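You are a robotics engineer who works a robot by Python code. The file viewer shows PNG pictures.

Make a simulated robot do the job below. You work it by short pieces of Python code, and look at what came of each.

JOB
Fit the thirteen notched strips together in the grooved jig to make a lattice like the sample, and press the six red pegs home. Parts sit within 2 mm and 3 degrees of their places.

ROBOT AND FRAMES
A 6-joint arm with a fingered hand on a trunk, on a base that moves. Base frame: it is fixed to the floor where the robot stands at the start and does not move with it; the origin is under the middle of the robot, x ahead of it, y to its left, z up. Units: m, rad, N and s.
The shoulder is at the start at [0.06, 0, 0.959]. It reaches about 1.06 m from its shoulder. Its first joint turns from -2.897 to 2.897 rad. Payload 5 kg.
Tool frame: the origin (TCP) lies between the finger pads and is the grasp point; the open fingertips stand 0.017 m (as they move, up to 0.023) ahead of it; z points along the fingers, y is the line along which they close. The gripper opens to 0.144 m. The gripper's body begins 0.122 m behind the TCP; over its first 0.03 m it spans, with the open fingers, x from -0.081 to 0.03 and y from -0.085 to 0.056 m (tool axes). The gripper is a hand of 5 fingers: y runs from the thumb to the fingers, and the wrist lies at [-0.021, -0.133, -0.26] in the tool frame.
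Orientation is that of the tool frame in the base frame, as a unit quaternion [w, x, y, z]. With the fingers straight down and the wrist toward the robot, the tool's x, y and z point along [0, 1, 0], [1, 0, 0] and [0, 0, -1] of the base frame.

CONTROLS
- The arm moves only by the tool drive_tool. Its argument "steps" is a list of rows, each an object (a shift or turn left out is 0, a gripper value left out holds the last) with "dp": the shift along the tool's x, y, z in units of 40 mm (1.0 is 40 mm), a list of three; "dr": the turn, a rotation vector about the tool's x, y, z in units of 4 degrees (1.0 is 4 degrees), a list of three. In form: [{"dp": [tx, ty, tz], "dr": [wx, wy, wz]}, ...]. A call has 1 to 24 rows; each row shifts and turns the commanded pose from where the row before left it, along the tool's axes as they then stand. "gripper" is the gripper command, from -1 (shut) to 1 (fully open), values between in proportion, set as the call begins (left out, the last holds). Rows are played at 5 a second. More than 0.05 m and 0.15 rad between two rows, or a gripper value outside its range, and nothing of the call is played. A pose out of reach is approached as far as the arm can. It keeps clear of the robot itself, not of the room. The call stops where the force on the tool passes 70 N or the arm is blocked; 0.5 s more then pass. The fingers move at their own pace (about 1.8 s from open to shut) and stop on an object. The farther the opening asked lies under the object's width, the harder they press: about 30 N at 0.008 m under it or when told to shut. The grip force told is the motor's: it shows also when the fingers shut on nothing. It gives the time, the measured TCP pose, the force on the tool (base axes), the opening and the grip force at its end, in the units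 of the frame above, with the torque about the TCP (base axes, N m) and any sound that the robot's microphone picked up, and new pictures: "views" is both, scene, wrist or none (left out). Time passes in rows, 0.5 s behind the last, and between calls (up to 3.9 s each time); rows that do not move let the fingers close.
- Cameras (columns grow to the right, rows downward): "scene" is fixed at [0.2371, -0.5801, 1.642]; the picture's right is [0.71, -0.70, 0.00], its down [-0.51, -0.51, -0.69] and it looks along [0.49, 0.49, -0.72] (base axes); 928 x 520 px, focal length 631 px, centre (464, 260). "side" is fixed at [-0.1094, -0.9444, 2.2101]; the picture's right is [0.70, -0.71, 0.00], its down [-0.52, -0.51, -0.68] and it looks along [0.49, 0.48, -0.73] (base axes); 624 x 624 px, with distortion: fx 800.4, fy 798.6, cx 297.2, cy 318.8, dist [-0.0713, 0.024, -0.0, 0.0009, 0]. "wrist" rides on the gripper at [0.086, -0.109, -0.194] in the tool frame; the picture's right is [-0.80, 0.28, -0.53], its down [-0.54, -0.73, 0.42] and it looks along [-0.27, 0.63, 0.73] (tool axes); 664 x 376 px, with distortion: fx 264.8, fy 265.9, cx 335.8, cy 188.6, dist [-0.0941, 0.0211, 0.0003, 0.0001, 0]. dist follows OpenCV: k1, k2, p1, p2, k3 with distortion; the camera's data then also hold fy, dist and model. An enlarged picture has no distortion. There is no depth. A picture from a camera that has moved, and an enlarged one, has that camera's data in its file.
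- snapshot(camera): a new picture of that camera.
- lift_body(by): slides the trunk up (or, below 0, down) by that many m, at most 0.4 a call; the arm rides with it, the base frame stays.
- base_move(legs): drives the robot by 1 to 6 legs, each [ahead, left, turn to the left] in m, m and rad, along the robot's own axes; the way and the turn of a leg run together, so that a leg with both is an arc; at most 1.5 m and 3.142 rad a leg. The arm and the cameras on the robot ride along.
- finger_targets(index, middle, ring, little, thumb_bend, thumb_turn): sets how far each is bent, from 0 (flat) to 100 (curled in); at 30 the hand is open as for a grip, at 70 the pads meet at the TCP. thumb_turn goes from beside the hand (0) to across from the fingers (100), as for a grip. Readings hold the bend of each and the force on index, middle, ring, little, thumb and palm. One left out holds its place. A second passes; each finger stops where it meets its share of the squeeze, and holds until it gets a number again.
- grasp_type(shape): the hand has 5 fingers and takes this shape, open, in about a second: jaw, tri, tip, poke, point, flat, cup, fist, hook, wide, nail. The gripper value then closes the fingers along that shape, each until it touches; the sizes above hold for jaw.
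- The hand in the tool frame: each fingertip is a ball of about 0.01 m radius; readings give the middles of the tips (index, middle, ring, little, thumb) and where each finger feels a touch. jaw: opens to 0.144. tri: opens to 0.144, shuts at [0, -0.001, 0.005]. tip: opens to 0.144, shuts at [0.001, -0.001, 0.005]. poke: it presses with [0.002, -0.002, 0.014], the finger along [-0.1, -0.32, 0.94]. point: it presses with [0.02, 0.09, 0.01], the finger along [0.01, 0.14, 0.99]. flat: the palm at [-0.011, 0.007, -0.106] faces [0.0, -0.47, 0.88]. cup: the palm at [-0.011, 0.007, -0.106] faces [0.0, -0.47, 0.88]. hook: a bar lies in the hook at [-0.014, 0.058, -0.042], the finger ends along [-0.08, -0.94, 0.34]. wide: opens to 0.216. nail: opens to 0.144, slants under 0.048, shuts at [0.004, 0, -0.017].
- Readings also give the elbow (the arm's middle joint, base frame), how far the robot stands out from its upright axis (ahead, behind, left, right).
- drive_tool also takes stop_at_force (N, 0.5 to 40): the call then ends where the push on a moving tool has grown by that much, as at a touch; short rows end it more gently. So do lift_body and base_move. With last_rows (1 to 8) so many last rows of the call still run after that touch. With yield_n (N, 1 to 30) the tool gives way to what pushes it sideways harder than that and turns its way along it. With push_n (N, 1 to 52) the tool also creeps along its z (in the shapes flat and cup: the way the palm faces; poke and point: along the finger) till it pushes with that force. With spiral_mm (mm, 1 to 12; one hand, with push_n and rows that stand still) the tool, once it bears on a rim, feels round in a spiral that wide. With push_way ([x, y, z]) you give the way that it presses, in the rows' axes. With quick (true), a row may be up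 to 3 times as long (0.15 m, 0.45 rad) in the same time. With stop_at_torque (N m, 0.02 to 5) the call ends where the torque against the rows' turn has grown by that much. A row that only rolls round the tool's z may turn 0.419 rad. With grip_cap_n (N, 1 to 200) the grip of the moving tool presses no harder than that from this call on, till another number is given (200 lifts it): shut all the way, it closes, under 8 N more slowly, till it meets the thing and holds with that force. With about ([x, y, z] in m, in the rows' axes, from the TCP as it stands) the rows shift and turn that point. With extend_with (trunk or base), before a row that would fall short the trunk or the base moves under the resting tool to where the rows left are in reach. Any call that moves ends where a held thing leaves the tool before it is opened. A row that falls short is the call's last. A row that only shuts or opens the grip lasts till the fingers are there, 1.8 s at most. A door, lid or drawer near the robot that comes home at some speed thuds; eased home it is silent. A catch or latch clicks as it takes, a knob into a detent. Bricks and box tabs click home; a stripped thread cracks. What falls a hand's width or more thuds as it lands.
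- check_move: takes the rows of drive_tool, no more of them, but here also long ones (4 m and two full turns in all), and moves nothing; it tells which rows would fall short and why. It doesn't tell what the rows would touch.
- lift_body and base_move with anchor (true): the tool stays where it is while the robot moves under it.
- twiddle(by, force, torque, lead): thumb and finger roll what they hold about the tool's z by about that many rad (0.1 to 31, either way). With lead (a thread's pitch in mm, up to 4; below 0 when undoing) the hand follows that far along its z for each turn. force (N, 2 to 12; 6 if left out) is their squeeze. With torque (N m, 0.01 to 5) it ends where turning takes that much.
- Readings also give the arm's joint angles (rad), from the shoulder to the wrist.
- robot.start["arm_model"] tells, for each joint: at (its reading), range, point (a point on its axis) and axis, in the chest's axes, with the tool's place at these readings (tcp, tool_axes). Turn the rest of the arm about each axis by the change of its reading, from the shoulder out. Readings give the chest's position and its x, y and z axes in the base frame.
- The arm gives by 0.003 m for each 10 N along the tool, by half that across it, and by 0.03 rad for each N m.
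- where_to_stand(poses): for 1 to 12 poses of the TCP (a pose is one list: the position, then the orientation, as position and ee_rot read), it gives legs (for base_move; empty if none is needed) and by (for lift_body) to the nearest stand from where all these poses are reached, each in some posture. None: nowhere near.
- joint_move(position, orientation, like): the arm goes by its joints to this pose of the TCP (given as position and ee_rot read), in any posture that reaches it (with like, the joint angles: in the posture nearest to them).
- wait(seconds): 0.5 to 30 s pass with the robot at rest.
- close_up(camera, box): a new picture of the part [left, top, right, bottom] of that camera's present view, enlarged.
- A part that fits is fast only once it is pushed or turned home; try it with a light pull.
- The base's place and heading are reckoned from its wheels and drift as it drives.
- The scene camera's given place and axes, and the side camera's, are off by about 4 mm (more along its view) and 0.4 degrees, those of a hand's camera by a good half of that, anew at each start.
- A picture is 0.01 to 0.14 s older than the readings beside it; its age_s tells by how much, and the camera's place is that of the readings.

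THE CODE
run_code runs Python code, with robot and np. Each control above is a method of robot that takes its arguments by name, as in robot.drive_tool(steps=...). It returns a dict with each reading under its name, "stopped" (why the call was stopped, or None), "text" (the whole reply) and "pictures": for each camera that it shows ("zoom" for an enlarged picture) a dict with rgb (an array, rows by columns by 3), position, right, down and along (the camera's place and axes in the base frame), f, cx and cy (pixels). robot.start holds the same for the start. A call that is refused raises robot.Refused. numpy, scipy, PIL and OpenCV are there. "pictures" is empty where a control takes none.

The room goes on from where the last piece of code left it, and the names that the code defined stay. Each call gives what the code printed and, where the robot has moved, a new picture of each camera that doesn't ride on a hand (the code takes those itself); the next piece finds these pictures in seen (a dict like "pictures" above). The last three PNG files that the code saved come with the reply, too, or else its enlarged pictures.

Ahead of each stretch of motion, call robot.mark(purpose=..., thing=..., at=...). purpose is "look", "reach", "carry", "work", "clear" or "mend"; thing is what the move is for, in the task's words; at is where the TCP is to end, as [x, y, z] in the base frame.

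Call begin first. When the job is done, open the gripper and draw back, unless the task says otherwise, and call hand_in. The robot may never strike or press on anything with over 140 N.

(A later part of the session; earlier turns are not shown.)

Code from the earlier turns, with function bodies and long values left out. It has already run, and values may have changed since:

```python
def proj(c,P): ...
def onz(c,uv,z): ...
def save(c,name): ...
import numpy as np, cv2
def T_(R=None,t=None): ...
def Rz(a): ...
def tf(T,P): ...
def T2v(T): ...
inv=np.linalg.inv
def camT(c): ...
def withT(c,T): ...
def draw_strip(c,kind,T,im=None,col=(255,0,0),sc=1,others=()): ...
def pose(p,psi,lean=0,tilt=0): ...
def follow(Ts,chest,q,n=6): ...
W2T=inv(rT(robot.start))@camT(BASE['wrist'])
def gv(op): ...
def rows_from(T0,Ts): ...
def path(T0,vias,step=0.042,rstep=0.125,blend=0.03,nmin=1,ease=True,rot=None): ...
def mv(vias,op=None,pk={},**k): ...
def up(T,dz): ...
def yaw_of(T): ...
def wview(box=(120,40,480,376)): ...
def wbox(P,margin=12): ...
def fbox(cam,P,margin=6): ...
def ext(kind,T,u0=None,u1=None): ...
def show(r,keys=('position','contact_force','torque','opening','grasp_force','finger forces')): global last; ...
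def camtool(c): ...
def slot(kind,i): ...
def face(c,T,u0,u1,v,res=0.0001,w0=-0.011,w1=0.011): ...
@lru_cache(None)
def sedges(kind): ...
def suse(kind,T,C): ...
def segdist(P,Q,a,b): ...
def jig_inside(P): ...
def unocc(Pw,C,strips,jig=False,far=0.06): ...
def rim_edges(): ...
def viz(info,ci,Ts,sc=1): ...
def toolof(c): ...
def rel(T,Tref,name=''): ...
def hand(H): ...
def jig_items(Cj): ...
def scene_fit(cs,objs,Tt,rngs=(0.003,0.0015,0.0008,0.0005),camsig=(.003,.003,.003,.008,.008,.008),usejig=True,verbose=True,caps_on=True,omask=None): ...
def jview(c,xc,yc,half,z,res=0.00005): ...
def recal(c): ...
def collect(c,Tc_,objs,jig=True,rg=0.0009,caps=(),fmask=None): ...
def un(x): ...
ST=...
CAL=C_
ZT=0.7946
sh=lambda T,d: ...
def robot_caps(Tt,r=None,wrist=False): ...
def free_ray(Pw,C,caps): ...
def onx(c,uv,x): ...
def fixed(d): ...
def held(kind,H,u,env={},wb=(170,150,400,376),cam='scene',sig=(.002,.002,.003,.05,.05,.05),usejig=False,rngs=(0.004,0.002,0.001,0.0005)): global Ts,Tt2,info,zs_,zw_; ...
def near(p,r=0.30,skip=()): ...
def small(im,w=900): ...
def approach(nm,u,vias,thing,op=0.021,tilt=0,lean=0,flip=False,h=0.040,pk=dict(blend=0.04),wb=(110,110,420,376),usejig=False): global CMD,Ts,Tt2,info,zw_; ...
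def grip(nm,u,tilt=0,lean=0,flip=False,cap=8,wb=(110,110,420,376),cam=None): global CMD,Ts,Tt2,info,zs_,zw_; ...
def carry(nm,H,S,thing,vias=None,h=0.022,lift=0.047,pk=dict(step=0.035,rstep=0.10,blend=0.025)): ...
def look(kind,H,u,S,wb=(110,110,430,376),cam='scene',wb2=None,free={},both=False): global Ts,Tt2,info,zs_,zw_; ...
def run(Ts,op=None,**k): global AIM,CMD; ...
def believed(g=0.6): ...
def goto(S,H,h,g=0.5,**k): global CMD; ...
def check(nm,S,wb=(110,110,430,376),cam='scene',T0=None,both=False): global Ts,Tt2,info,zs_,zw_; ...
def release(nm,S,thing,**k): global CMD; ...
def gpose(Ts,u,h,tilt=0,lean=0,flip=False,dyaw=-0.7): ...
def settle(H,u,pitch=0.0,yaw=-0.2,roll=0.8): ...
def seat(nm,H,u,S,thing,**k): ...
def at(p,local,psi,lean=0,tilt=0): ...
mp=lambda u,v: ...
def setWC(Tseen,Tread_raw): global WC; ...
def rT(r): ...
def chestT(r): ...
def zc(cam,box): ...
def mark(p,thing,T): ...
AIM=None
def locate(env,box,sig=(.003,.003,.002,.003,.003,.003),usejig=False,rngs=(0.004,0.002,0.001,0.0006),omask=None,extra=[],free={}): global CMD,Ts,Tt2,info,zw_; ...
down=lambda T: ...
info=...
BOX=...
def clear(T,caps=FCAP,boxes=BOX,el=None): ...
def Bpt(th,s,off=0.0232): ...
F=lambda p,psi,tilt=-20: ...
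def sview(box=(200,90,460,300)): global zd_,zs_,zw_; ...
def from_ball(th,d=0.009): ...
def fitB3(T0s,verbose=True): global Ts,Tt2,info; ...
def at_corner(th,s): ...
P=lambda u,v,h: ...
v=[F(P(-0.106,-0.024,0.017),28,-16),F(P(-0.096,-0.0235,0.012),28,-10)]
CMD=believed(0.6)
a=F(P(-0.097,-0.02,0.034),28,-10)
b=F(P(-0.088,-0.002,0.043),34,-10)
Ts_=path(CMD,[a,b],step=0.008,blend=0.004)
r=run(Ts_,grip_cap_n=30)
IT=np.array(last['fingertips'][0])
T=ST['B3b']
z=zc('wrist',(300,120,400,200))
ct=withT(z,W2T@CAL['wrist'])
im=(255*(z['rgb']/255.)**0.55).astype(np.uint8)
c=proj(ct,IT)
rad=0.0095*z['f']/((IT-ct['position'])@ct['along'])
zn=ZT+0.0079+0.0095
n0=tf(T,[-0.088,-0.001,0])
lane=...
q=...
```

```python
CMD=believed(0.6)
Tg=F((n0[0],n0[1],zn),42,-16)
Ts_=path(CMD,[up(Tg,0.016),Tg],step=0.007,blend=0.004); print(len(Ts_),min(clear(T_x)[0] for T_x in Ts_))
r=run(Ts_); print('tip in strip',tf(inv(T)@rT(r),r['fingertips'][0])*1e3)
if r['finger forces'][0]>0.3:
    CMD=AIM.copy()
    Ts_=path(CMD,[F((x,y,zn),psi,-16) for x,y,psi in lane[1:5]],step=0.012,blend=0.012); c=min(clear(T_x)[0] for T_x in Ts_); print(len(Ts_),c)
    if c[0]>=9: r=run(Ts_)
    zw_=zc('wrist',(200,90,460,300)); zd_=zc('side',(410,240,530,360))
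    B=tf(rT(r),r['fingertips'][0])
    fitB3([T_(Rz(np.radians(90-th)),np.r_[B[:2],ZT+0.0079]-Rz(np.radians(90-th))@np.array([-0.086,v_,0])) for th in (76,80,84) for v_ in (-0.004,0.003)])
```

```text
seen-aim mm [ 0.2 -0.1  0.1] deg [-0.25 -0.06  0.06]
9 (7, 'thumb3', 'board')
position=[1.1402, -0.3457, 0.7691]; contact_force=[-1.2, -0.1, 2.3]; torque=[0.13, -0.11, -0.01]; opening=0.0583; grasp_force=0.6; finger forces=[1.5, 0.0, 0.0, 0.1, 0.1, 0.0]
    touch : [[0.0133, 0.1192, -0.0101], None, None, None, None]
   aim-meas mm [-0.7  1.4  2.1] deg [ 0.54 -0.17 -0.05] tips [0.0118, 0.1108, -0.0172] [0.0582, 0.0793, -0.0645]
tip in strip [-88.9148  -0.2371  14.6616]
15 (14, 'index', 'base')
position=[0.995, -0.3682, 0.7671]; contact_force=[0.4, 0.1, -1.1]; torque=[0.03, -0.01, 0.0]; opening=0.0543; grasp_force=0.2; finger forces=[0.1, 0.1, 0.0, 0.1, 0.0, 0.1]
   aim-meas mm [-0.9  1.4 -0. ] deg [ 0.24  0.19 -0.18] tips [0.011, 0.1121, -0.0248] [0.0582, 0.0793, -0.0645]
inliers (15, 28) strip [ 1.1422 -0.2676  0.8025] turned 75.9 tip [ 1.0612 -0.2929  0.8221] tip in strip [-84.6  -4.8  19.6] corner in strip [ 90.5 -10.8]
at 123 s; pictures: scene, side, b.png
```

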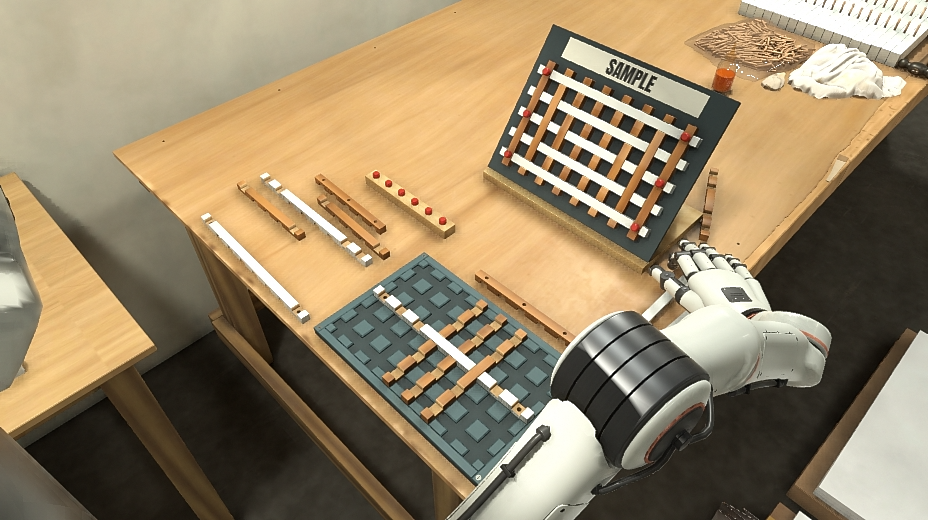

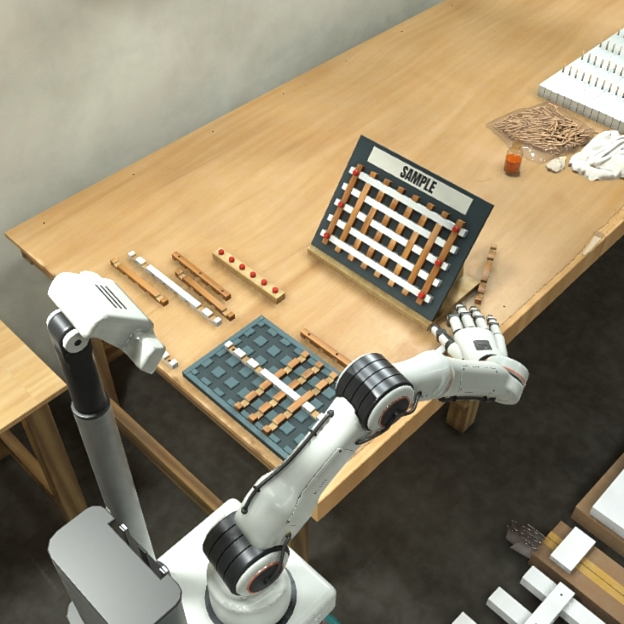

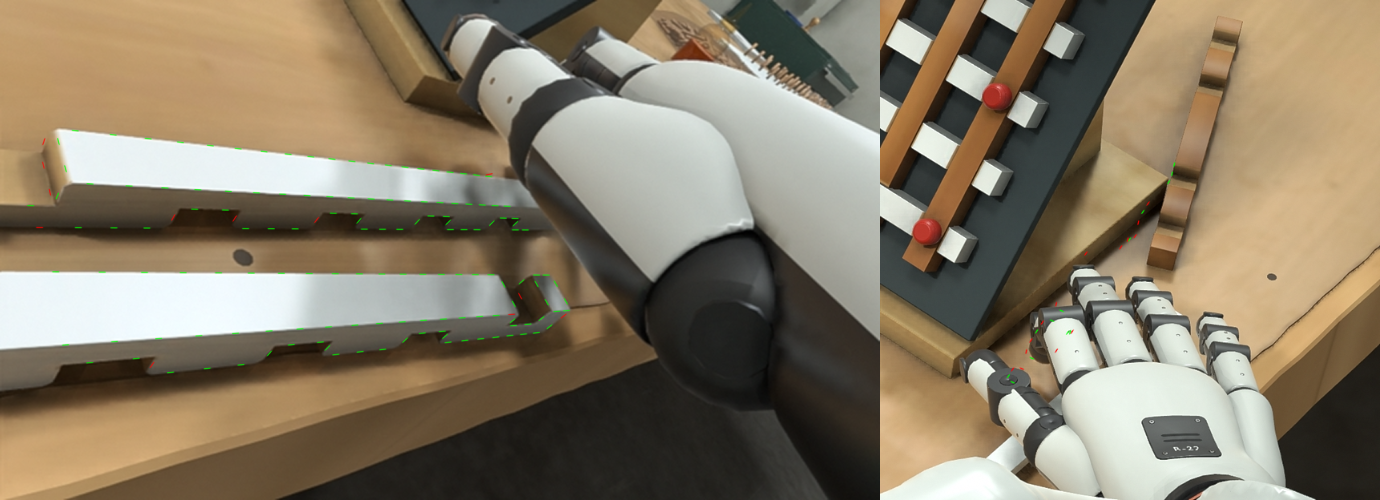

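```python
a_=onz(zd_,np.array([(1163-880)*624/500,241*624/500]),ZT+0.0158); b_=onz(zd_,np.array([(1228-880)*624/500,27*624/500]),ZT+0.0158); d=b_-a_
fitB3([T_(Rz(np.arctan2(d[1],d[0])),np.r_[((a_+b_)/2)[:2]+d[:2]/np.linalg.norm(d)*k,ZT+0.0079]) for k in (-0.003,0,0.003)])
T=ST['B3b']; n0=tf(T,[-0.088,0,0]); print('notch',n0)
CMD=believed(0.6); Tc_=pose([1.07,-0.405,0.875],35,0,-18)
mark('mend','brown strip behind the sample',np.r_[n0[:2],0.82])
Ts_=path(CMD,[sh(CMD,[0.0,-0.015,0.04]),Tc_],step=0.03,blend=0.02); c=min(clear(T_x)[0] for T_x in Ts_); print(len(Ts_),c)
if c[0]>=12:
    r=run(Ts_); A_=AIM
    r=show(robot.grasp_type(shape='poke')); print(r['bend'],r['fingertips'])
    z=zc('wrist',(150,0,560,376)); save(z,'a.png'); save(zc('side',(450,280,550,380)),'c.png')
```

```text
inliers (69, 115) strip [ 1.2824 -0.2428  0.8025] turned 65.2 tip [ 1.0612 -0.2929  0.8221] tip in strip [-221.8   47.4   19.6] corner in strip [-50.8   8.9]
notch [ 1.2025 -0.2797  0.8025]
   seen-aim mm [-0.3 -0.2 -0.4] deg [ 0.25 -0.24  0.13]
7 (31, 'middle', 'board')
position=[1.0655, -0.4004, 0.8741]; contact_force=[0.1, -0.4, 0.2]; torque=[0.01, -0.03, 0.0]; opening=0.0543; grasp_force=0.0; finger forces=[0.1, 0.0, 0.0, 0.0, 0.0, 0.1]
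   aim-meas mm [ 0.7  1.9 -0.3] deg [ 0.01 -0.31  0.14] tips [0.011, 0.1121, -0.0248] [0.0582, 0.0793, -0.0645]
position=[1.0653, -0.4009, 0.8745]; contact_force=[-0.3, 0.0, 0.7]; torque=[-0.01, -0.05, 0.03]; opening=0.0; grasp_force=0.2; finger forces=[0.0, 0.0, 0.0, 0.0, 0.0, 0.0]
[70.0, 91.0, 92.0, 92.0, 100.0, 96.0] [[0.0027, 0.0053, 0.0062], [-0.0139, -0.005, -0.0617], [-0.036, -0.0112, -0.0702], [-0.0531, -0.0125, -0.0786], [0.0148, -0.0004, -0.055]]
at 125 s; pictures: scene, side, b.png, a.png, c.png
```

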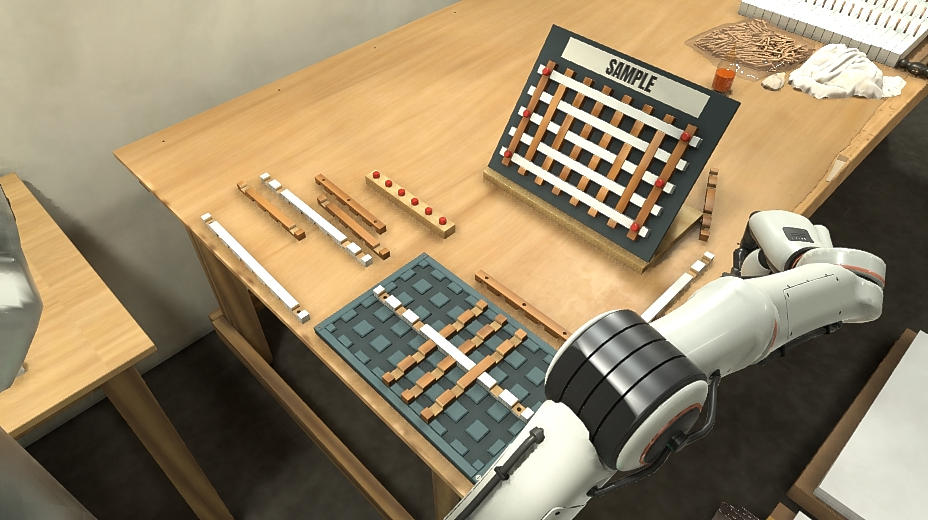

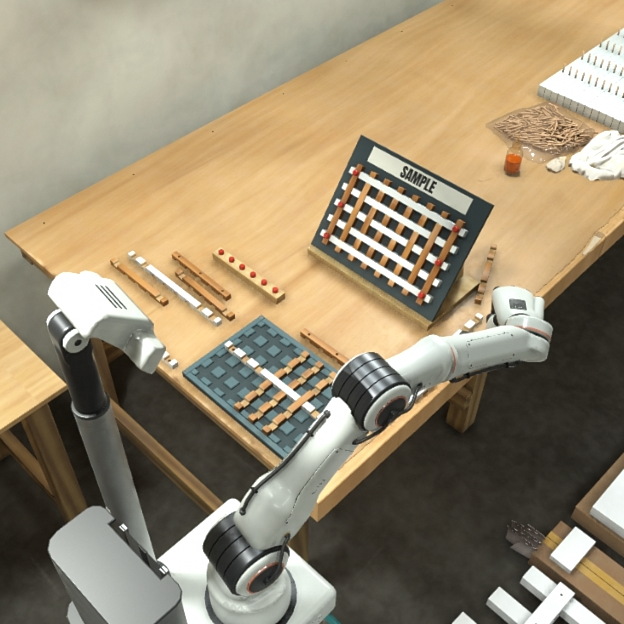

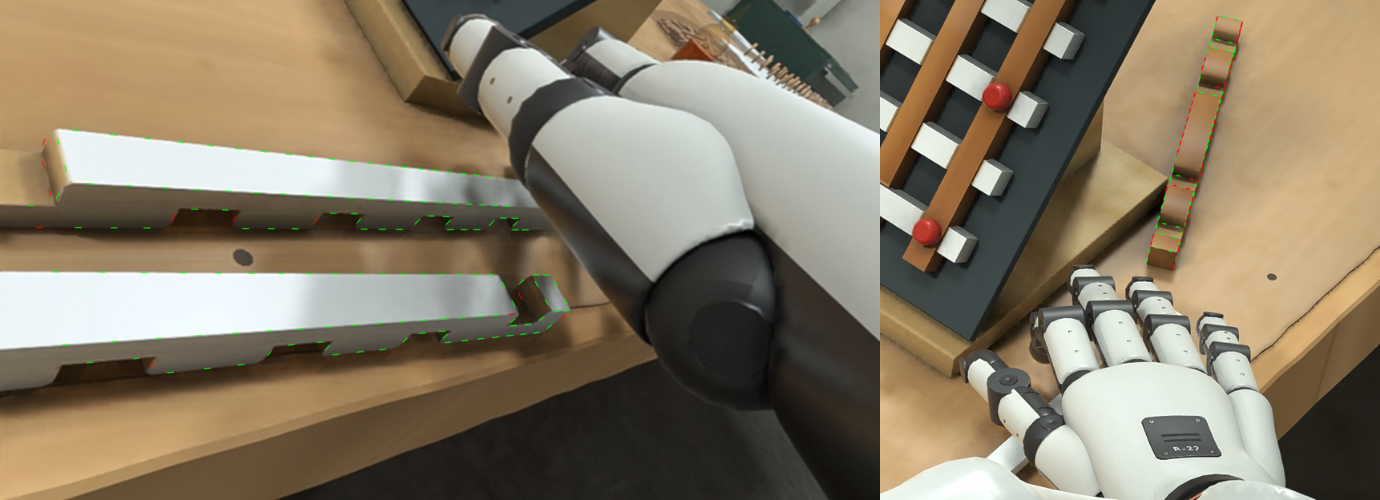

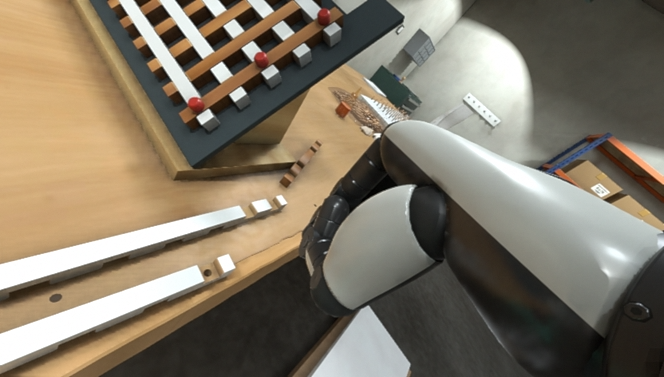

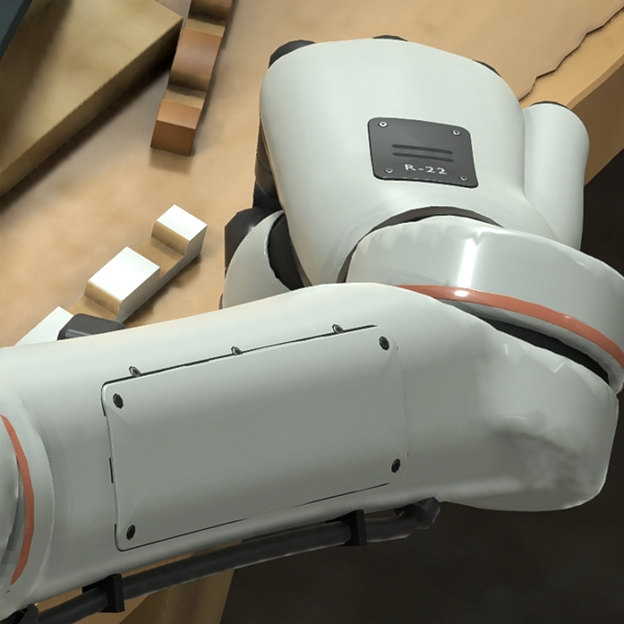

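```python
IT=np.array(last['fingertips'][0]); CMD=AIM.copy()
poly=np.array([(296,238),(310,205),(345,172),(378,135),(392,115),(425,118),(500,150),(664,228),(1100,450),(1100,900),(500,900),(490,377),(445,300),(435,272),(335,325),(308,300)],float)
HP_POKE=np.c_[(poly[:,0]-z['cx'])/z['f'],(poly[:,1]-z['cy'])/z['f']].astype(np.float32); HPOLY=HP_POKE
FCAP={'index':((.003,.005,.006),(.006,.03,-.022),.011),'index2':((.006,.03,-.022),(.014,.046,-.06),.013),'index3':((.014,.046,-.06),(.016,.03,-.11),.016),'fist':((-.015,.035,-.055),(-.066,.03,-.07),.024),
 'thumb1':((.015,0,-.055),(.012,-.04,-.05),.014),'thumb2':((.012,-.04,-.05),(0,-.06,-.125),.026),'palm':((-.002,-.03,-.15),(-.05,-.03,-.15),.04),'cam':((.086,-.109,-.194),(.09,-.12,-.21),.024),'wrist':((-.021,-.06,-.175),(-.021,-.133,-.26),.055)}
clr=lambda Ts_:min(clear(T_x,FCAP)[0] for T_x in Ts_)
zn=ZT+0.020
lane=[(n0[0],n0[1],36),(*tf(T,[-0.11,0,0])[:2],37),(1.155,-0.293,38),(1.11,-0.294,38),(1.05,-0.294,38),(1.0,-0.289,36),(0.95,-0.272,34),(0.90,-0.243,34),(0.862,-0.216,34)]
q=np.array(last['joint angles'])
for x,y,psi in lane:
    Tx=F((x,y,zn),psi,-28); (q,e),=follow([Tx],chestT(last),q); print(round(x,3),round(y,3),clear(Tx,FCAP),q,round(e,4))
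Tg=F((n0[0],n0[1],zn),36,-28)
Ts_=path(CMD,[sh(up(Tg,0.04),[-0.01,-0.02,0]),up(Tg,0.02)],step=0.03,blend=0.02); print(len(Ts_),clr(Ts_))
if clr(Ts_)[0]>=8:
    r=run(Ts_); zw_=zc('wrist',(220,110,440,310)); zd_=zc('side',(430,215,550,335)); fitB3([T])
```

```text
1.203 -0.28 [(13, 'index', 'base'), (29, 'index2', 'base'), (33, 'index3', 'board')] [ 0.0182  1.1177  0.      0.7754  1.0862  0.7056 -1.6971] 0.0
1.183 -0.289 [(22, 'index', 'base'), (30, 'index3', 'board'), (33, 'index2', 'base')] [ 0.0359  1.0415  0.      0.9149  1.1673  0.7241 -1.8227] 0.0
1.155 -0.293 [(24, 'index3', 'board'), (26, 'index', 'base'), (35, 'index2', 'base')] [ 0.0475  0.9507  0.      1.0798  1.2573  0.7401 -1.9588] 0.0
1.11 -0.294 [(9, 'index3', 'board'), (12, 'index2', 'board'), (27, 'index', 'base')] [ 0.0522  0.8134  0.      1.3259  1.4029  0.7387 -2.1416] 0.0
1.05 -0.294 [(15, 'index2', 'board'), (17, 'index', 'board'), (24, 'index3', 'board')] [ 0.0573  0.6605  0.      1.5936  1.547   0.7568 -2.3367] 0.0
1.0 -0.289 [(30, 'index', 'base'), (34, 'index', 'board'), (37, 'index2', 'base')] [ 0.0419  0.5324  0.      1.8109  1.7128  0.7402 -2.4915] 0.0
0.95 -0.272 [(63, 'index2', 'lattice'), (65, 'index', 'lattice'), (66, 'index', 'base')] [-0.0028  0.4124  0.      2.0066  1.9028  0.7182 -2.6413] 0.0
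0.9 -0.243 [(100, 'fist', 'lattice'), (107, 'index2', 'lattice'), (109, 'index', 'lattice')] [-0.0708  0.3101  0.      2.1656  2.0574  0.7131 -2.7633] 0.0
0.862 -0.216 [(126, 'fist', 'lattice'), (137, 'fist', 'base'), (143, 'fist', 'board')] [-0.1461  0.2368  0.      2.2741  2.2017  0.7015 -2.8591] 0.0
9 (21, 'index', 'base')
position=[1.1933, -0.2804, 0.8379]; contact_force=[1.1, 0.7, 1.1]; torque=[-0.03, -0.03, 0.0]; opening=0.0; grasp_force=0.1; finger forces=[0.0, 0.0, 0.1, 0.1, 0.0, 0.0]
   aim-meas mm [-0.3  0.8  0.8] deg [-0.1  -0.35  0.18] tips [0.0028, 0.0003, 0.0043] [0.0082, -0.0044, -0.0579]
inliers (55, 67) strip [ 1.2826 -0.2433  0.8025] turned 65.2 tip [ 1.1982 -0.2835  0.8337] tip in strip [-93.5  -1.   31.2] corner in strip [-50.7   9.4]
at 128 s; pictures: scene, side, b.png
```

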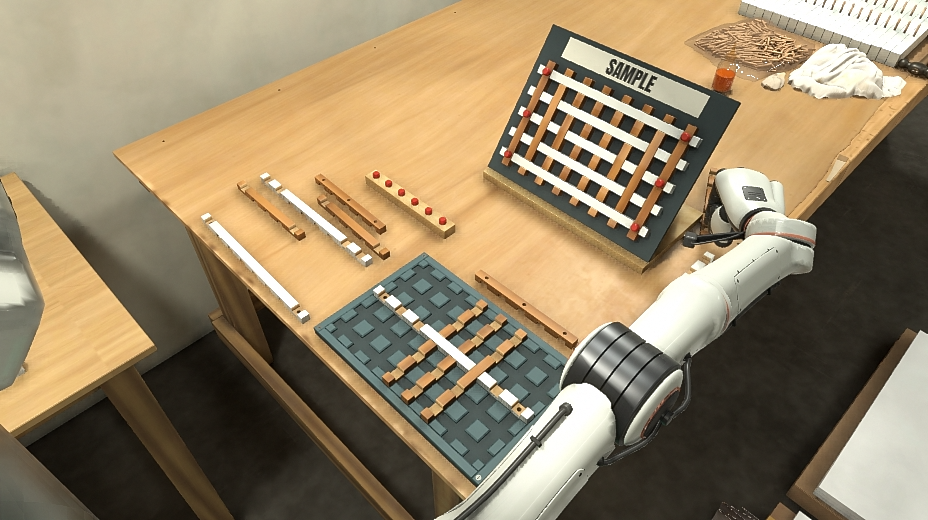

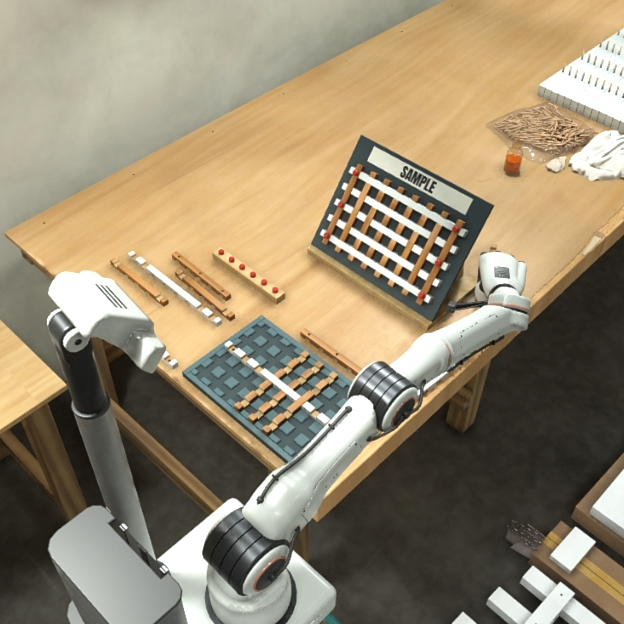

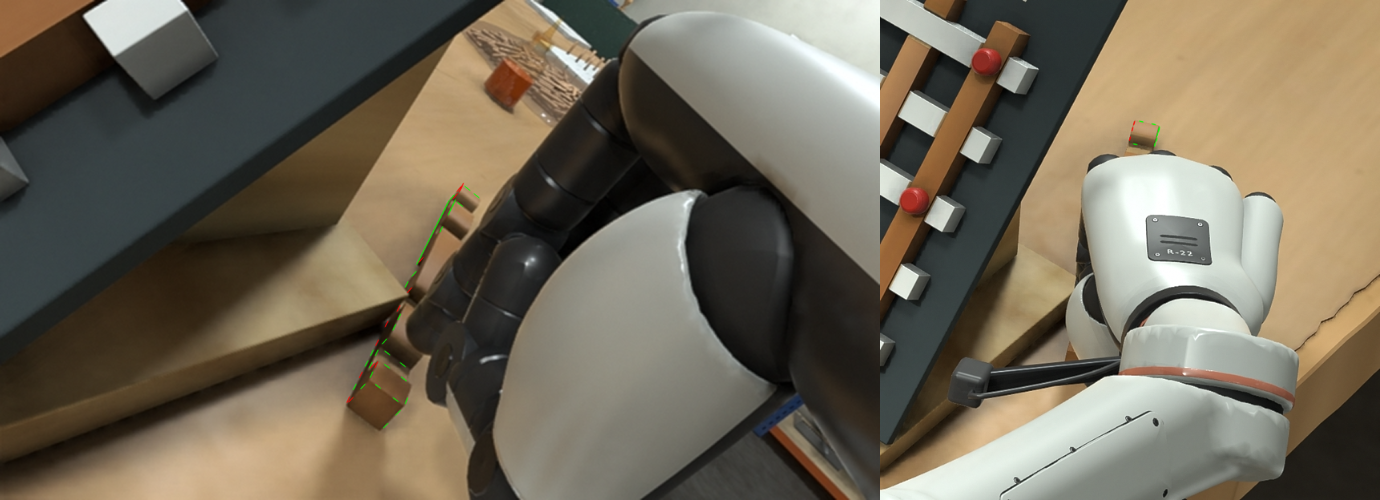

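```python
IT=np.array(last['fingertips'][0]); CMD=believed(0.6); T=ST['B3b']; n0=tf(T,[-0.0895,0,0])
Tg=F((n0[0],n0[1],zn),36,-28)
r=run([up(Tg,d) for d in (0.015,0.01,0.006,0.003,0.0,-0.003)],stop_at_force=2.5); B=tf(rT(r),r['fingertips'][0]); print('tip in strip',tf(inv(T),B)*1e3)
if r['stopped'] and B[2]<ZT+0.0235:
    off=CMD[:3,3]-Tg[:3,3]; off[:2]=0
    Ts_=[CMD]+path(CMD,[sh(F((x,y,zn),psi,-28),off) for x,y,psi in [(*tf(T,[-0.11,0,0])[:2],38),(1.155,-0.294,41),(1.11,-0.295,42),(1.06,-0.294,42)]],step=0.011,blend=0.012); print(len(Ts_),clr(Ts_))
    if clr(Ts_)[0]>=8:
        r=run(Ts_,push_n=2.5,push_way=down(Tg)); B=tf(rT(r),r['fingertips'][0])
        zw_=zc('wrist',(200,110,440,310)); zd_=zc('side',(410,240,530,360))
        fitB3([T_(Rz(np.radians(90-th)),np.r_[B[:2],ZT+0.0079]-Rz(np.radians(90-th))@np.array([-0.088,v_,0])) for th in (78,82) for v_ in (-0.003,0.003)])
```

```text
seen-aim mm [-0.6 -0.4 -0. ] deg [ 0.39  0.44 -0.08]
STOP: stopped in row 6: the force on the tool changed by as much as was asked; the commanded pos; position=[1.1955, -0.2775, 0.8169]; contact_force=[-0.2, 0.4, 1.6]; torque=[0.01, -0.03, -0.01]; opening=0.0; grasp_force=0.1; finger forces=[4.8, 0.0, 0.1, 0.1, 0.0, 0.0]
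    touch : [[-0.0003, 0.0004, 0.0092], None, None, None, None]
   aim-meas mm [-1.7  0.4  2.1] deg [ 0.36 -0.41  0.  ] tips [0.0036, 0.0014, 0.0042] [0.0082, -0.0044, -0.0579]
tip in strip [-90.3404   2.3746  11.3917]
16 (6, 'index3', 'board')
at 130 s; pictures: scene, side
```

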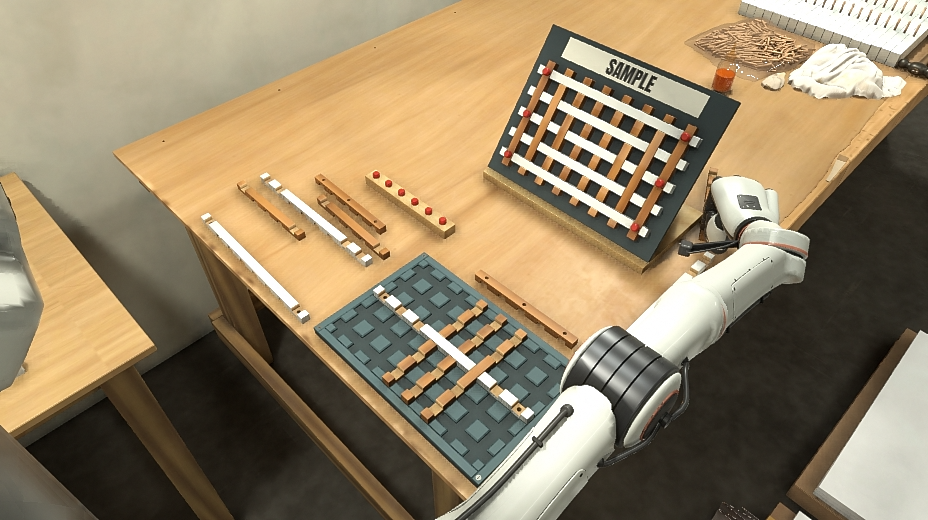

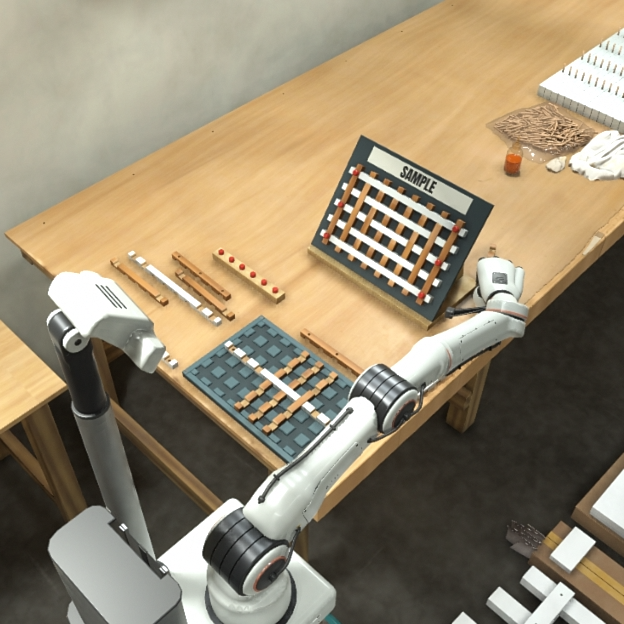

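```python
import inspect
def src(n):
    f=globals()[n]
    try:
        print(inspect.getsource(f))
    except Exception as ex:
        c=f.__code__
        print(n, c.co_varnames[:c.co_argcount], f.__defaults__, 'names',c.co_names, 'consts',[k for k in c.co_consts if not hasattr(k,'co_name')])
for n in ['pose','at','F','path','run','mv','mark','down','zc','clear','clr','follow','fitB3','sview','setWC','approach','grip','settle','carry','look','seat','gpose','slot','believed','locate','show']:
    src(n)
```

```text
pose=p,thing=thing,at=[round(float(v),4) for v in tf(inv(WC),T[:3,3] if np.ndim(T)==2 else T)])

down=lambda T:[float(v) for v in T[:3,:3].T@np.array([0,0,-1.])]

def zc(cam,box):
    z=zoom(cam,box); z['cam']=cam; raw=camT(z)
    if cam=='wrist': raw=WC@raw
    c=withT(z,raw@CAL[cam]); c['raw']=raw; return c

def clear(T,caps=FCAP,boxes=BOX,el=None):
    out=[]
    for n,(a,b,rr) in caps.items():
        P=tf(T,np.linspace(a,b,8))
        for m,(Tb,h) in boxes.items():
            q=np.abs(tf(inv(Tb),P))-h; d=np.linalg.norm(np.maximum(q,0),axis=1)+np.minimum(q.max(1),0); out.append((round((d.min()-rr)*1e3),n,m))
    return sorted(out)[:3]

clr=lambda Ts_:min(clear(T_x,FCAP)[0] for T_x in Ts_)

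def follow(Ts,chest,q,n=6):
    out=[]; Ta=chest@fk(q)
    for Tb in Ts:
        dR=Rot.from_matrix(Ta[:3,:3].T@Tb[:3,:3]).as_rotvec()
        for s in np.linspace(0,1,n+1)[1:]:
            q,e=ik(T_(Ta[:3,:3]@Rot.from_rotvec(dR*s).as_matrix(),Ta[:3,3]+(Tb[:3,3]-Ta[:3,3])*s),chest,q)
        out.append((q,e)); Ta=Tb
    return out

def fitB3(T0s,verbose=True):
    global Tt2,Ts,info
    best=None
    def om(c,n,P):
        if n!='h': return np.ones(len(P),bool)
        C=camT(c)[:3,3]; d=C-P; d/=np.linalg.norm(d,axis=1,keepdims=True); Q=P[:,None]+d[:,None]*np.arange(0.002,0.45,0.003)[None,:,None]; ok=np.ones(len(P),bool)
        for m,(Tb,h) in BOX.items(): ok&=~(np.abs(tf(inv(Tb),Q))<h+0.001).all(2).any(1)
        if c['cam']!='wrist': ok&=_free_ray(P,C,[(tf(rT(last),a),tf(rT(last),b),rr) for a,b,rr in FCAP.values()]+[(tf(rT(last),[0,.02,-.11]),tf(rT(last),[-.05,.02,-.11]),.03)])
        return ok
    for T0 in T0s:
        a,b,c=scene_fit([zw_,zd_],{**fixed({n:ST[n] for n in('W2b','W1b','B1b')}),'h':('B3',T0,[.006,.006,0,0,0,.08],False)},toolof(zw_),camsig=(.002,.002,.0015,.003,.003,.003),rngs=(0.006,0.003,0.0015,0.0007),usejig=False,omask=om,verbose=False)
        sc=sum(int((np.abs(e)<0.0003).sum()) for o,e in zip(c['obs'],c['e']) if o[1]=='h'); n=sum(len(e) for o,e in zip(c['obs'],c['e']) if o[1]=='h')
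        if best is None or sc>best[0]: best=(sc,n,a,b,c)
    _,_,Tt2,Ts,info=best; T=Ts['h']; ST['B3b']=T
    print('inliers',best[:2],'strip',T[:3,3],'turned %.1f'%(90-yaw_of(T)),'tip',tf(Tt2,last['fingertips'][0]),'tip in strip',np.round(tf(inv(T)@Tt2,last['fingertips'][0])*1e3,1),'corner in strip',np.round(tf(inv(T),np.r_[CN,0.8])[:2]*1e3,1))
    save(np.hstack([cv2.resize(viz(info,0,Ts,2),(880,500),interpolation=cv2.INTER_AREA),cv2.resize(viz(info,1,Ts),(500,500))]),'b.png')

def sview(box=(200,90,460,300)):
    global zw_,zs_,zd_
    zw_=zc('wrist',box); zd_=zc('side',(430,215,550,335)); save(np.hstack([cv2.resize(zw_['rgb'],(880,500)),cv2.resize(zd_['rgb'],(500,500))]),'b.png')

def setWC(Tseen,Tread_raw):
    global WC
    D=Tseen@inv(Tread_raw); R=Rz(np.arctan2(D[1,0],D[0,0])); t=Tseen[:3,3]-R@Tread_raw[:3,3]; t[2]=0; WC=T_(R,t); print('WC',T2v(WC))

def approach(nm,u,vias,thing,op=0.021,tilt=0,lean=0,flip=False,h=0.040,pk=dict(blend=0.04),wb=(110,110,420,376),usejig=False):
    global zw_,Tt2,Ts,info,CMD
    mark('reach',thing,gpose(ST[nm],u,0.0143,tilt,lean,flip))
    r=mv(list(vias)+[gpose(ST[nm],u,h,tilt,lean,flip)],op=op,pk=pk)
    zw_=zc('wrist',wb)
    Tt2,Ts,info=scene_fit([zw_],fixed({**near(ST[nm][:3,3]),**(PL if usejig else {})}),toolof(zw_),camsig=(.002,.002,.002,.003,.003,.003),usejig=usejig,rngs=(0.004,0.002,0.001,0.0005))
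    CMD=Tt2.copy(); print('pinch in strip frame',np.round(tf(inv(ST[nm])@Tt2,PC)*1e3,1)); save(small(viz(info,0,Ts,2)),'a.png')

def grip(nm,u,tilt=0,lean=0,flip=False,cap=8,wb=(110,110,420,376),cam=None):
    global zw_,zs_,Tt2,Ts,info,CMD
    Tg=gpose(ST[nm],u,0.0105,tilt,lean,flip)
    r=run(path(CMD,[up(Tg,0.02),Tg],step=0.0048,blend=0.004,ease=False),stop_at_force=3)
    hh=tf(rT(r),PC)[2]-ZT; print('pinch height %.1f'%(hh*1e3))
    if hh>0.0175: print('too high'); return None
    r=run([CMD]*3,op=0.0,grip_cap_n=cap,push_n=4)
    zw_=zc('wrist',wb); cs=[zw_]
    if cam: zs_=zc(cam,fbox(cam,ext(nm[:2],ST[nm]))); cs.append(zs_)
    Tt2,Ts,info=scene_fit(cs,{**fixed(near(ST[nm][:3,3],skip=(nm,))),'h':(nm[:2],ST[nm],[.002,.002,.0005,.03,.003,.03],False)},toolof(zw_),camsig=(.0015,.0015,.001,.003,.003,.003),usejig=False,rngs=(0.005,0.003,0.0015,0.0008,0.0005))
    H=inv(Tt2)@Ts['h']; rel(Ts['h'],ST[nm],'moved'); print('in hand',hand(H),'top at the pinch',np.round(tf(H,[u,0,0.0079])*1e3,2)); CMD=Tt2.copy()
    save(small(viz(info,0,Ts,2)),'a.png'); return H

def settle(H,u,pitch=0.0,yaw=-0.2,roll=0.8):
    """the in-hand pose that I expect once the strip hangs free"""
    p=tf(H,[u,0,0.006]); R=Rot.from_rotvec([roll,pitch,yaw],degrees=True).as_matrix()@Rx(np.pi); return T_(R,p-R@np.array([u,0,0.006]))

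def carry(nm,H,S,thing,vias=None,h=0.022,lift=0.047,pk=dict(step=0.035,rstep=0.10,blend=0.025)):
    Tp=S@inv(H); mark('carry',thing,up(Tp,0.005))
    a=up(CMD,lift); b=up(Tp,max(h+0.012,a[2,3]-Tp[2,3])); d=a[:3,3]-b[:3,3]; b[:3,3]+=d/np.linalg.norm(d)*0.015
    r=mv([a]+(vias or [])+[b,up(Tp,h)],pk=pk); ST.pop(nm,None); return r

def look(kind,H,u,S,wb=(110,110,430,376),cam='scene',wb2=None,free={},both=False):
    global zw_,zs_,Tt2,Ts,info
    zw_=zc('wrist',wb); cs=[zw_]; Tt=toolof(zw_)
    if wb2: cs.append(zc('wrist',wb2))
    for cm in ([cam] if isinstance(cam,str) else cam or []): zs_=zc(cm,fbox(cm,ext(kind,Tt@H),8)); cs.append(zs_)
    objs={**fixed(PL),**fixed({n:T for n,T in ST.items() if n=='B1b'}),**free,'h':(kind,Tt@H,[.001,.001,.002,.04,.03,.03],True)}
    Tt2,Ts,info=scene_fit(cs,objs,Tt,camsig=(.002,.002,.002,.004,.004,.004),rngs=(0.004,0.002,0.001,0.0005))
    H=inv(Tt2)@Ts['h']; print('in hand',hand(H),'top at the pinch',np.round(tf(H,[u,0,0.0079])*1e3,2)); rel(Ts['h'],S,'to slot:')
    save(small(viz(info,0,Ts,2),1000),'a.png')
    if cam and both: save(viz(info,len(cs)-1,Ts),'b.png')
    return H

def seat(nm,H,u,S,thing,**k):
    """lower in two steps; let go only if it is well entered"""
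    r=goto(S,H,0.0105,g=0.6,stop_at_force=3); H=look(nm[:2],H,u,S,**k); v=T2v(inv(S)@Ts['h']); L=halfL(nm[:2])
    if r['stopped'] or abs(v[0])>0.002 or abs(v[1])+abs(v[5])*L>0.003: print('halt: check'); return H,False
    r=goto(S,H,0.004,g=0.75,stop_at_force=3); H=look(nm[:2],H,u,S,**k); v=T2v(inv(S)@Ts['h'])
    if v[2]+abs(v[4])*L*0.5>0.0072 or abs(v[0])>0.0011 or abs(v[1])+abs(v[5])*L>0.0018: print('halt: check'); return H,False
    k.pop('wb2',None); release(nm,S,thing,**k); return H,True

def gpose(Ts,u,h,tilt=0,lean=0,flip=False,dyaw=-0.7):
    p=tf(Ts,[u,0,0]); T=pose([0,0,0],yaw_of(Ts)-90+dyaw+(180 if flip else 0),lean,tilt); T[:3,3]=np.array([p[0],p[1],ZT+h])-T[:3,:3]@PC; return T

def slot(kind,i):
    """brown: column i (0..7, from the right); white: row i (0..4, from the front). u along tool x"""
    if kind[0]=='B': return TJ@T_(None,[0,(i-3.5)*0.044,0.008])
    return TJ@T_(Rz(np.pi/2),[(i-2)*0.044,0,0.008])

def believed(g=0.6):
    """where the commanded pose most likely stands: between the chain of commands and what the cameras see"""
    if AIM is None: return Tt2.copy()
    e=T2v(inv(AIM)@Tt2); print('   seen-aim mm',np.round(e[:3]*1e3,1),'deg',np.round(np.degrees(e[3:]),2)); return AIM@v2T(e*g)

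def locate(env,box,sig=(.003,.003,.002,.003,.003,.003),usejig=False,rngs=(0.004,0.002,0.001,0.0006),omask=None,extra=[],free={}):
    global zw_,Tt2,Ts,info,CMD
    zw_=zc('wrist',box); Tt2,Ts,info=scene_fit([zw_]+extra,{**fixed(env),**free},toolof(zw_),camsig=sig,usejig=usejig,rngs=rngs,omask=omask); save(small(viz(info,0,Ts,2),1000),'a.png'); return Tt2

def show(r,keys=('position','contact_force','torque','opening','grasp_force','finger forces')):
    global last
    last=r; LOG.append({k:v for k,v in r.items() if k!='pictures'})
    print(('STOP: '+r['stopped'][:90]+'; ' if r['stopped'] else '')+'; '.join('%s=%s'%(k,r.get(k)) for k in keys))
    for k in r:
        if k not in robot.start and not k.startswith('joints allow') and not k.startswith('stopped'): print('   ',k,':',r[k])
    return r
at 130 s; pictures: none, as the robot has not moved
```

```python
sview()
z1=zc('scene',(0,0,928,520)); save(z1['rgb'],'a.png')
z2=zc('side',(0,0,624,624)); save(z2['rgb'],'c.png')
```

```text
at 130 s; pictures: b.png, a.png, c.png
```

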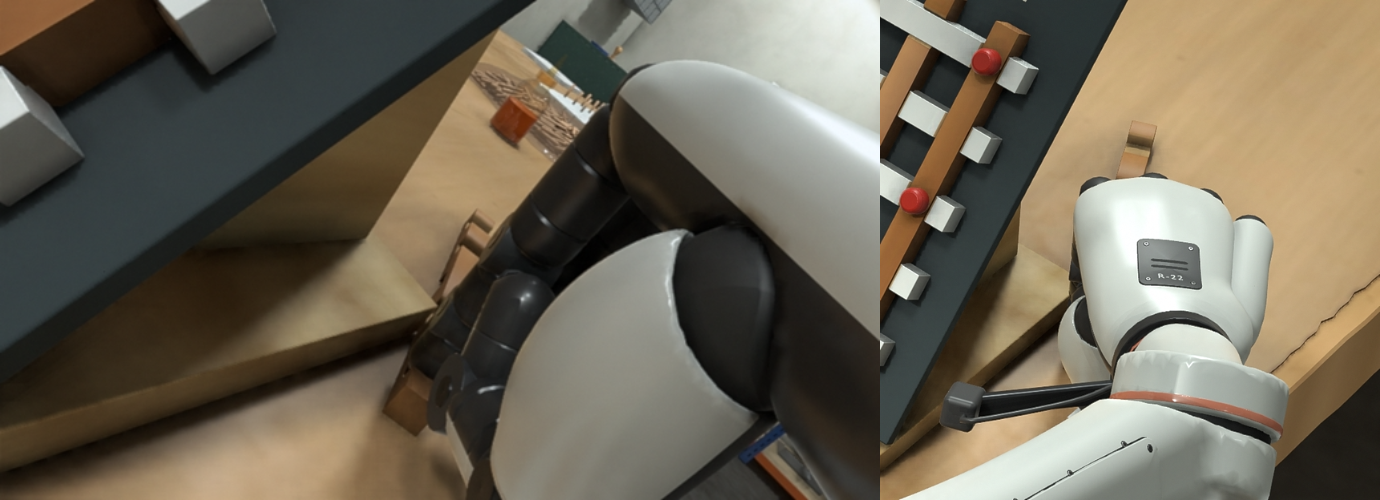

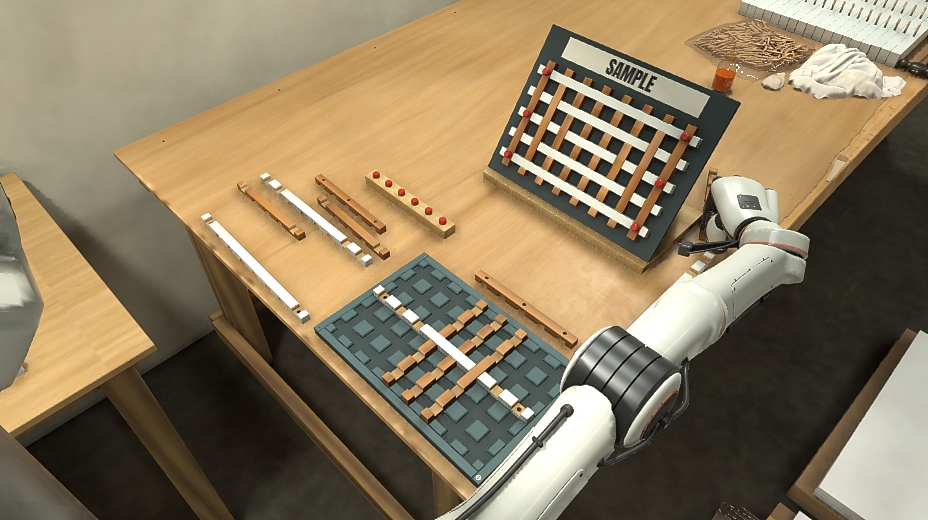

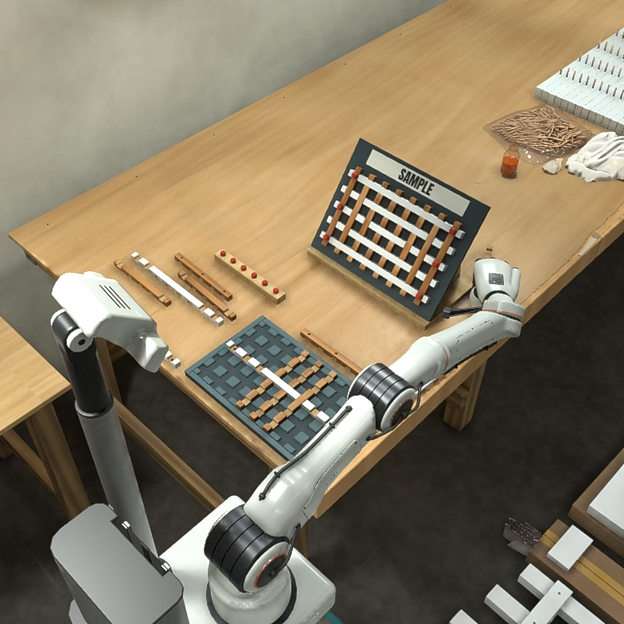

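```python
print(tf(CMD,IT), T2v(inv(F(tf(CMD,IT),36,-28))@CMD))
zn=ZT+0.020
pts=[(1.183,-0.289),(1.155,-0.294),(1.11,-0.295),(1.06,-0.294),(1.0,-0.289),(0.95,-0.272),(0.90,-0.243),(0.858,-0.215)]
for psi in (28,32,36,40):
  for lean in (-8,0,8):
    for tilt in (-28,):
        o=[clear(at([x,y,zn],IT,psi,lean,tilt))[0] for x,y in pts[:5]]
        print(psi,lean,tilt,[(a,b[:6],c[:5]) for a,b,c in o])
```

```text
[ 1.1994 -0.2802  0.8133] [-0.     -0.      0.     -0.0062  0.0072 -0.0001]
28 -8 -28 [(-26, 'thumb3', 'board'), (-23, 'thumb3', 'board'), (-25, 'thumb2', 'latti'), (-16, 'index', 'board'), (-16, 'middle', 'board')]
28 0 -28 [(-19, 'thumb3', 'board'), (-22, 'thumb3', 'board'), (-17, 'thumb1', 'board'), (-12, 'thumb1', 'latti'), (-12, 'index', 'board')]
28 8 -28 [(-10, 'thumb3', 'board'), (-10, 'thumb3', 'board'), (-17, 'thumb1', 'board'), (-9, 'thumb1', 'latti'), (-15, 'index', 'board')]
32 -8 -28 [(-28, 'thumb3', 'board'), (-21, 'thumb3', 'board'), (-23, 'thumb2', 'latti'), (-13, 'index', 'board'), (-16, 'index', 'latti')]
32 0 -28 [(-19, 'thumb3', 'board'), (-19, 'thumb2', 'board'), (-17, 'thumb1', 'board'), (-8, 'index', 'board'), (-14, 'middle', 'board')]
32 8 -28 [(-8, 'thumb3', 'board'), (-9, 'thumb2', 'board'), (-17, 'thumb1', 'board'), (-9, 'thumb1', 'latti'), (-12, 'index', 'board')]
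36 -8 -28 [(-24, 'thumb3', 'board'), (-19, 'thumb2', 'board'), (-21, 'thumb1', 'latti'), (-13, 'index', 'board'), (-20, 'index', 'latti')]
36 0 -28 [(-18, 'thumb3', 'board'), (-17, 'thumb2', 'board'), (-17, 'thumb1', 'board'), (-11, 'index', 'board'), (-17, 'middle', 'board')]
36 8 -28 [(-5, 'thumb3', 'board'), (-9, 'thumb2', 'board'), (-16, 'thumb1', 'board'), (-7, 'thumb1', 'latti'), (-12, 'middle', 'board')]
40 -8 -28 [(-25, 'thumb3', 'board'), (-20, 'thumb2', 'board'), (-22, 'thumb1', 'latti'), (-16, 'index', 'board'), (-23, 'index', 'latti')]
40 0 -28 [(-15, 'thumb3', 'board'), (-17, 'thumb2', 'board'), (-16, 'thumb1', 'board'), (-13, 'index', 'board'), (-18, 'index', 'latti')]
40 8 -28 [(-2, 'thumb3', 'board'), (-9, 'thumb2', 'board'), (-17, 'thumb1', 'board'), (-6, 'index', 'board'), (-12, 'index', 'latti')]
at 130 s; pictures: none, as the robot has not moved
```

```python
for psi in (28,32,36,40):
  for lean in (-8,0,8):
    for tilt in (-28,):
        o=[clear(at([x,y,zn],IT,psi,lean,tilt),FCAP)[0] for x,y in pts[:5]]
        print(psi,lean,tilt,[(a,b[:6],c[:5]) for a,b,c in o])
print(clear(CMD,FCAP))
```

```text
28 -8 -28 [(11, 'index3', 'board'), (6, 'index3', 'board'), (-1, 'index3', 'board'), (5, 'index2', 'board'), (25, 'index', 'base')]
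28 0 -28 [(20, 'index', 'base'), (20, 'index3', 'board'), (9, 'index3', 'board'), (11, 'index2', 'board'), (26, 'index', 'base')]
28 8 -28 [(20, 'index', 'base'), (25, 'index', 'base'), (20, 'index3', 'board'), (18, 'index2', 'board'), (26, 'index', 'base')]
32 -8 -28 [(13, 'index3', 'board'), (8, 'index3', 'board'), (-1, 'index3', 'board'), (5, 'index2', 'board'), (25, 'index', 'base')]
32 0 -28 [(19, 'index', 'base'), (21, 'index3', 'board'), (9, 'index3', 'board'), (11, 'index2', 'board'), (25, 'index', 'base')]
32 8 -28 [(19, 'index', 'base'), (24, 'index', 'base'), (20, 'index3', 'board'), (17, 'index2', 'board'), (26, 'index', 'base')]
36 -8 -28 [(14, 'index3', 'board'), (10, 'index3', 'board'), (-1, 'index3', 'board'), (5, 'index2', 'board'), (25, 'index', 'base')]
36 0 -28 [(19, 'index', 'base'), (23, 'index3', 'board'), (9, 'index3', 'board'), (11, 'index2', 'board'), (25, 'index', 'base')]
36 8 -28 [(19, 'index', 'base'), (24, 'index', 'base'), (19, 'index3', 'board'), (17, 'index2', 'board'), (26, 'index', 'base')]
40 -8 -28 [(16, 'index3', 'board'), (12, 'index3', 'board'), (-1, 'index3', 'board'), (6, 'index2', 'board'), (25, 'index', 'base')]
40 0 -28 [(19, 'index', 'base'), (23, 'index', 'base'), (8, 'index3', 'board'), (10, 'index2', 'board'), (25, 'index', 'base')]
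40 8 -28 [(19, 'index', 'base'), (24, 'index', 'base'), (18, 'index3', 'board'), (16, 'index2', 'board'), (26, 'index', 'base')]
[(10, 'index', 'base'), (27, 'index2', 'base'), (33, 'index3', 'board')]
at 130 s; pictures: none, as the robot has not moved
```

```python
ang=[(36,1,-28),(35,4,-28),(35,5,-28),(35,5,-27),(33,3,-25),(30,0,-22),(26,0,-20),(22,0,-18)]
V=[at([x,y,zn],IT,*a_) for (x,y),a_ in zip(pts,ang)]
ch=chestT(last); q0=np.array(last['joint angles'])
for (q_,e_),Tv in zip(follow(V,ch,q0),V): print(np.round(q_,2),np.round(e_,4),clear(Tv,FCAP)[0])
Ts_=path(CMD,V[:5],step=0.011,blend=0.012)
print(len(Ts_),clr(Ts_))
if clr(Ts_)[0]>=8:
    mark('carry','brown strip (slide it out from behind the sample)',V[4])
    r=run(Ts_,push_n=2.5,push_way=down(V[2]))
    sview()
```

```text
[ 0.03  1.05  0.    0.89  1.16  0.71 -1.78] 0.0 (19, 'index', 'base')
[ 0.04  0.96  0.    1.07  1.27  0.72 -1.87] 0.0 (24, 'index', 'base')
[ 0.05  0.83  0.    1.31  1.41  0.73 -2.04] 0.0 (15, 'index3', 'board')
[ 0.05  0.7   0.    1.53  1.5   0.73 -2.16] 0.0 (14, 'index2', 'board')
[ 0.02  0.53  0.    1.78  1.66  0.65 -2.31] 0.0 (25, 'index', 'base')
[-0.06  0.39  0.    1.96  1.87  0.51 -2.42] 0.0 (53, 'index2', 'lattice')
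[-0.17  0.27  0.    2.12  2.21  0.37 -2.58] 0.0 (89, 'fist', 'lattice')
[-0.29  0.18  0.    2.21  2.73  0.26 -2.92] 0.0 (124, 'fist', 'lattice')
21 (11, 'index3', 'board')
position=[0.9967, -0.2858, 0.8172]; contact_force=[0.2, -0.6, 0.1]; torque=[-0.03, -0.03, 0.02]; opening=0.0; grasp_force=0.1; finger forces=[0.0, 0.1, 0.1, 0.0, 0.0, 0.0]
   aim-meas mm [-0.3 -0.3 -1.3] deg [ 0.26  0.33 -0.09] tips [0.0039, -0.0007, 0.0033] [0.0073, -0.0049, -0.0581]
at 134 s; pictures: scene, side, b.png
```

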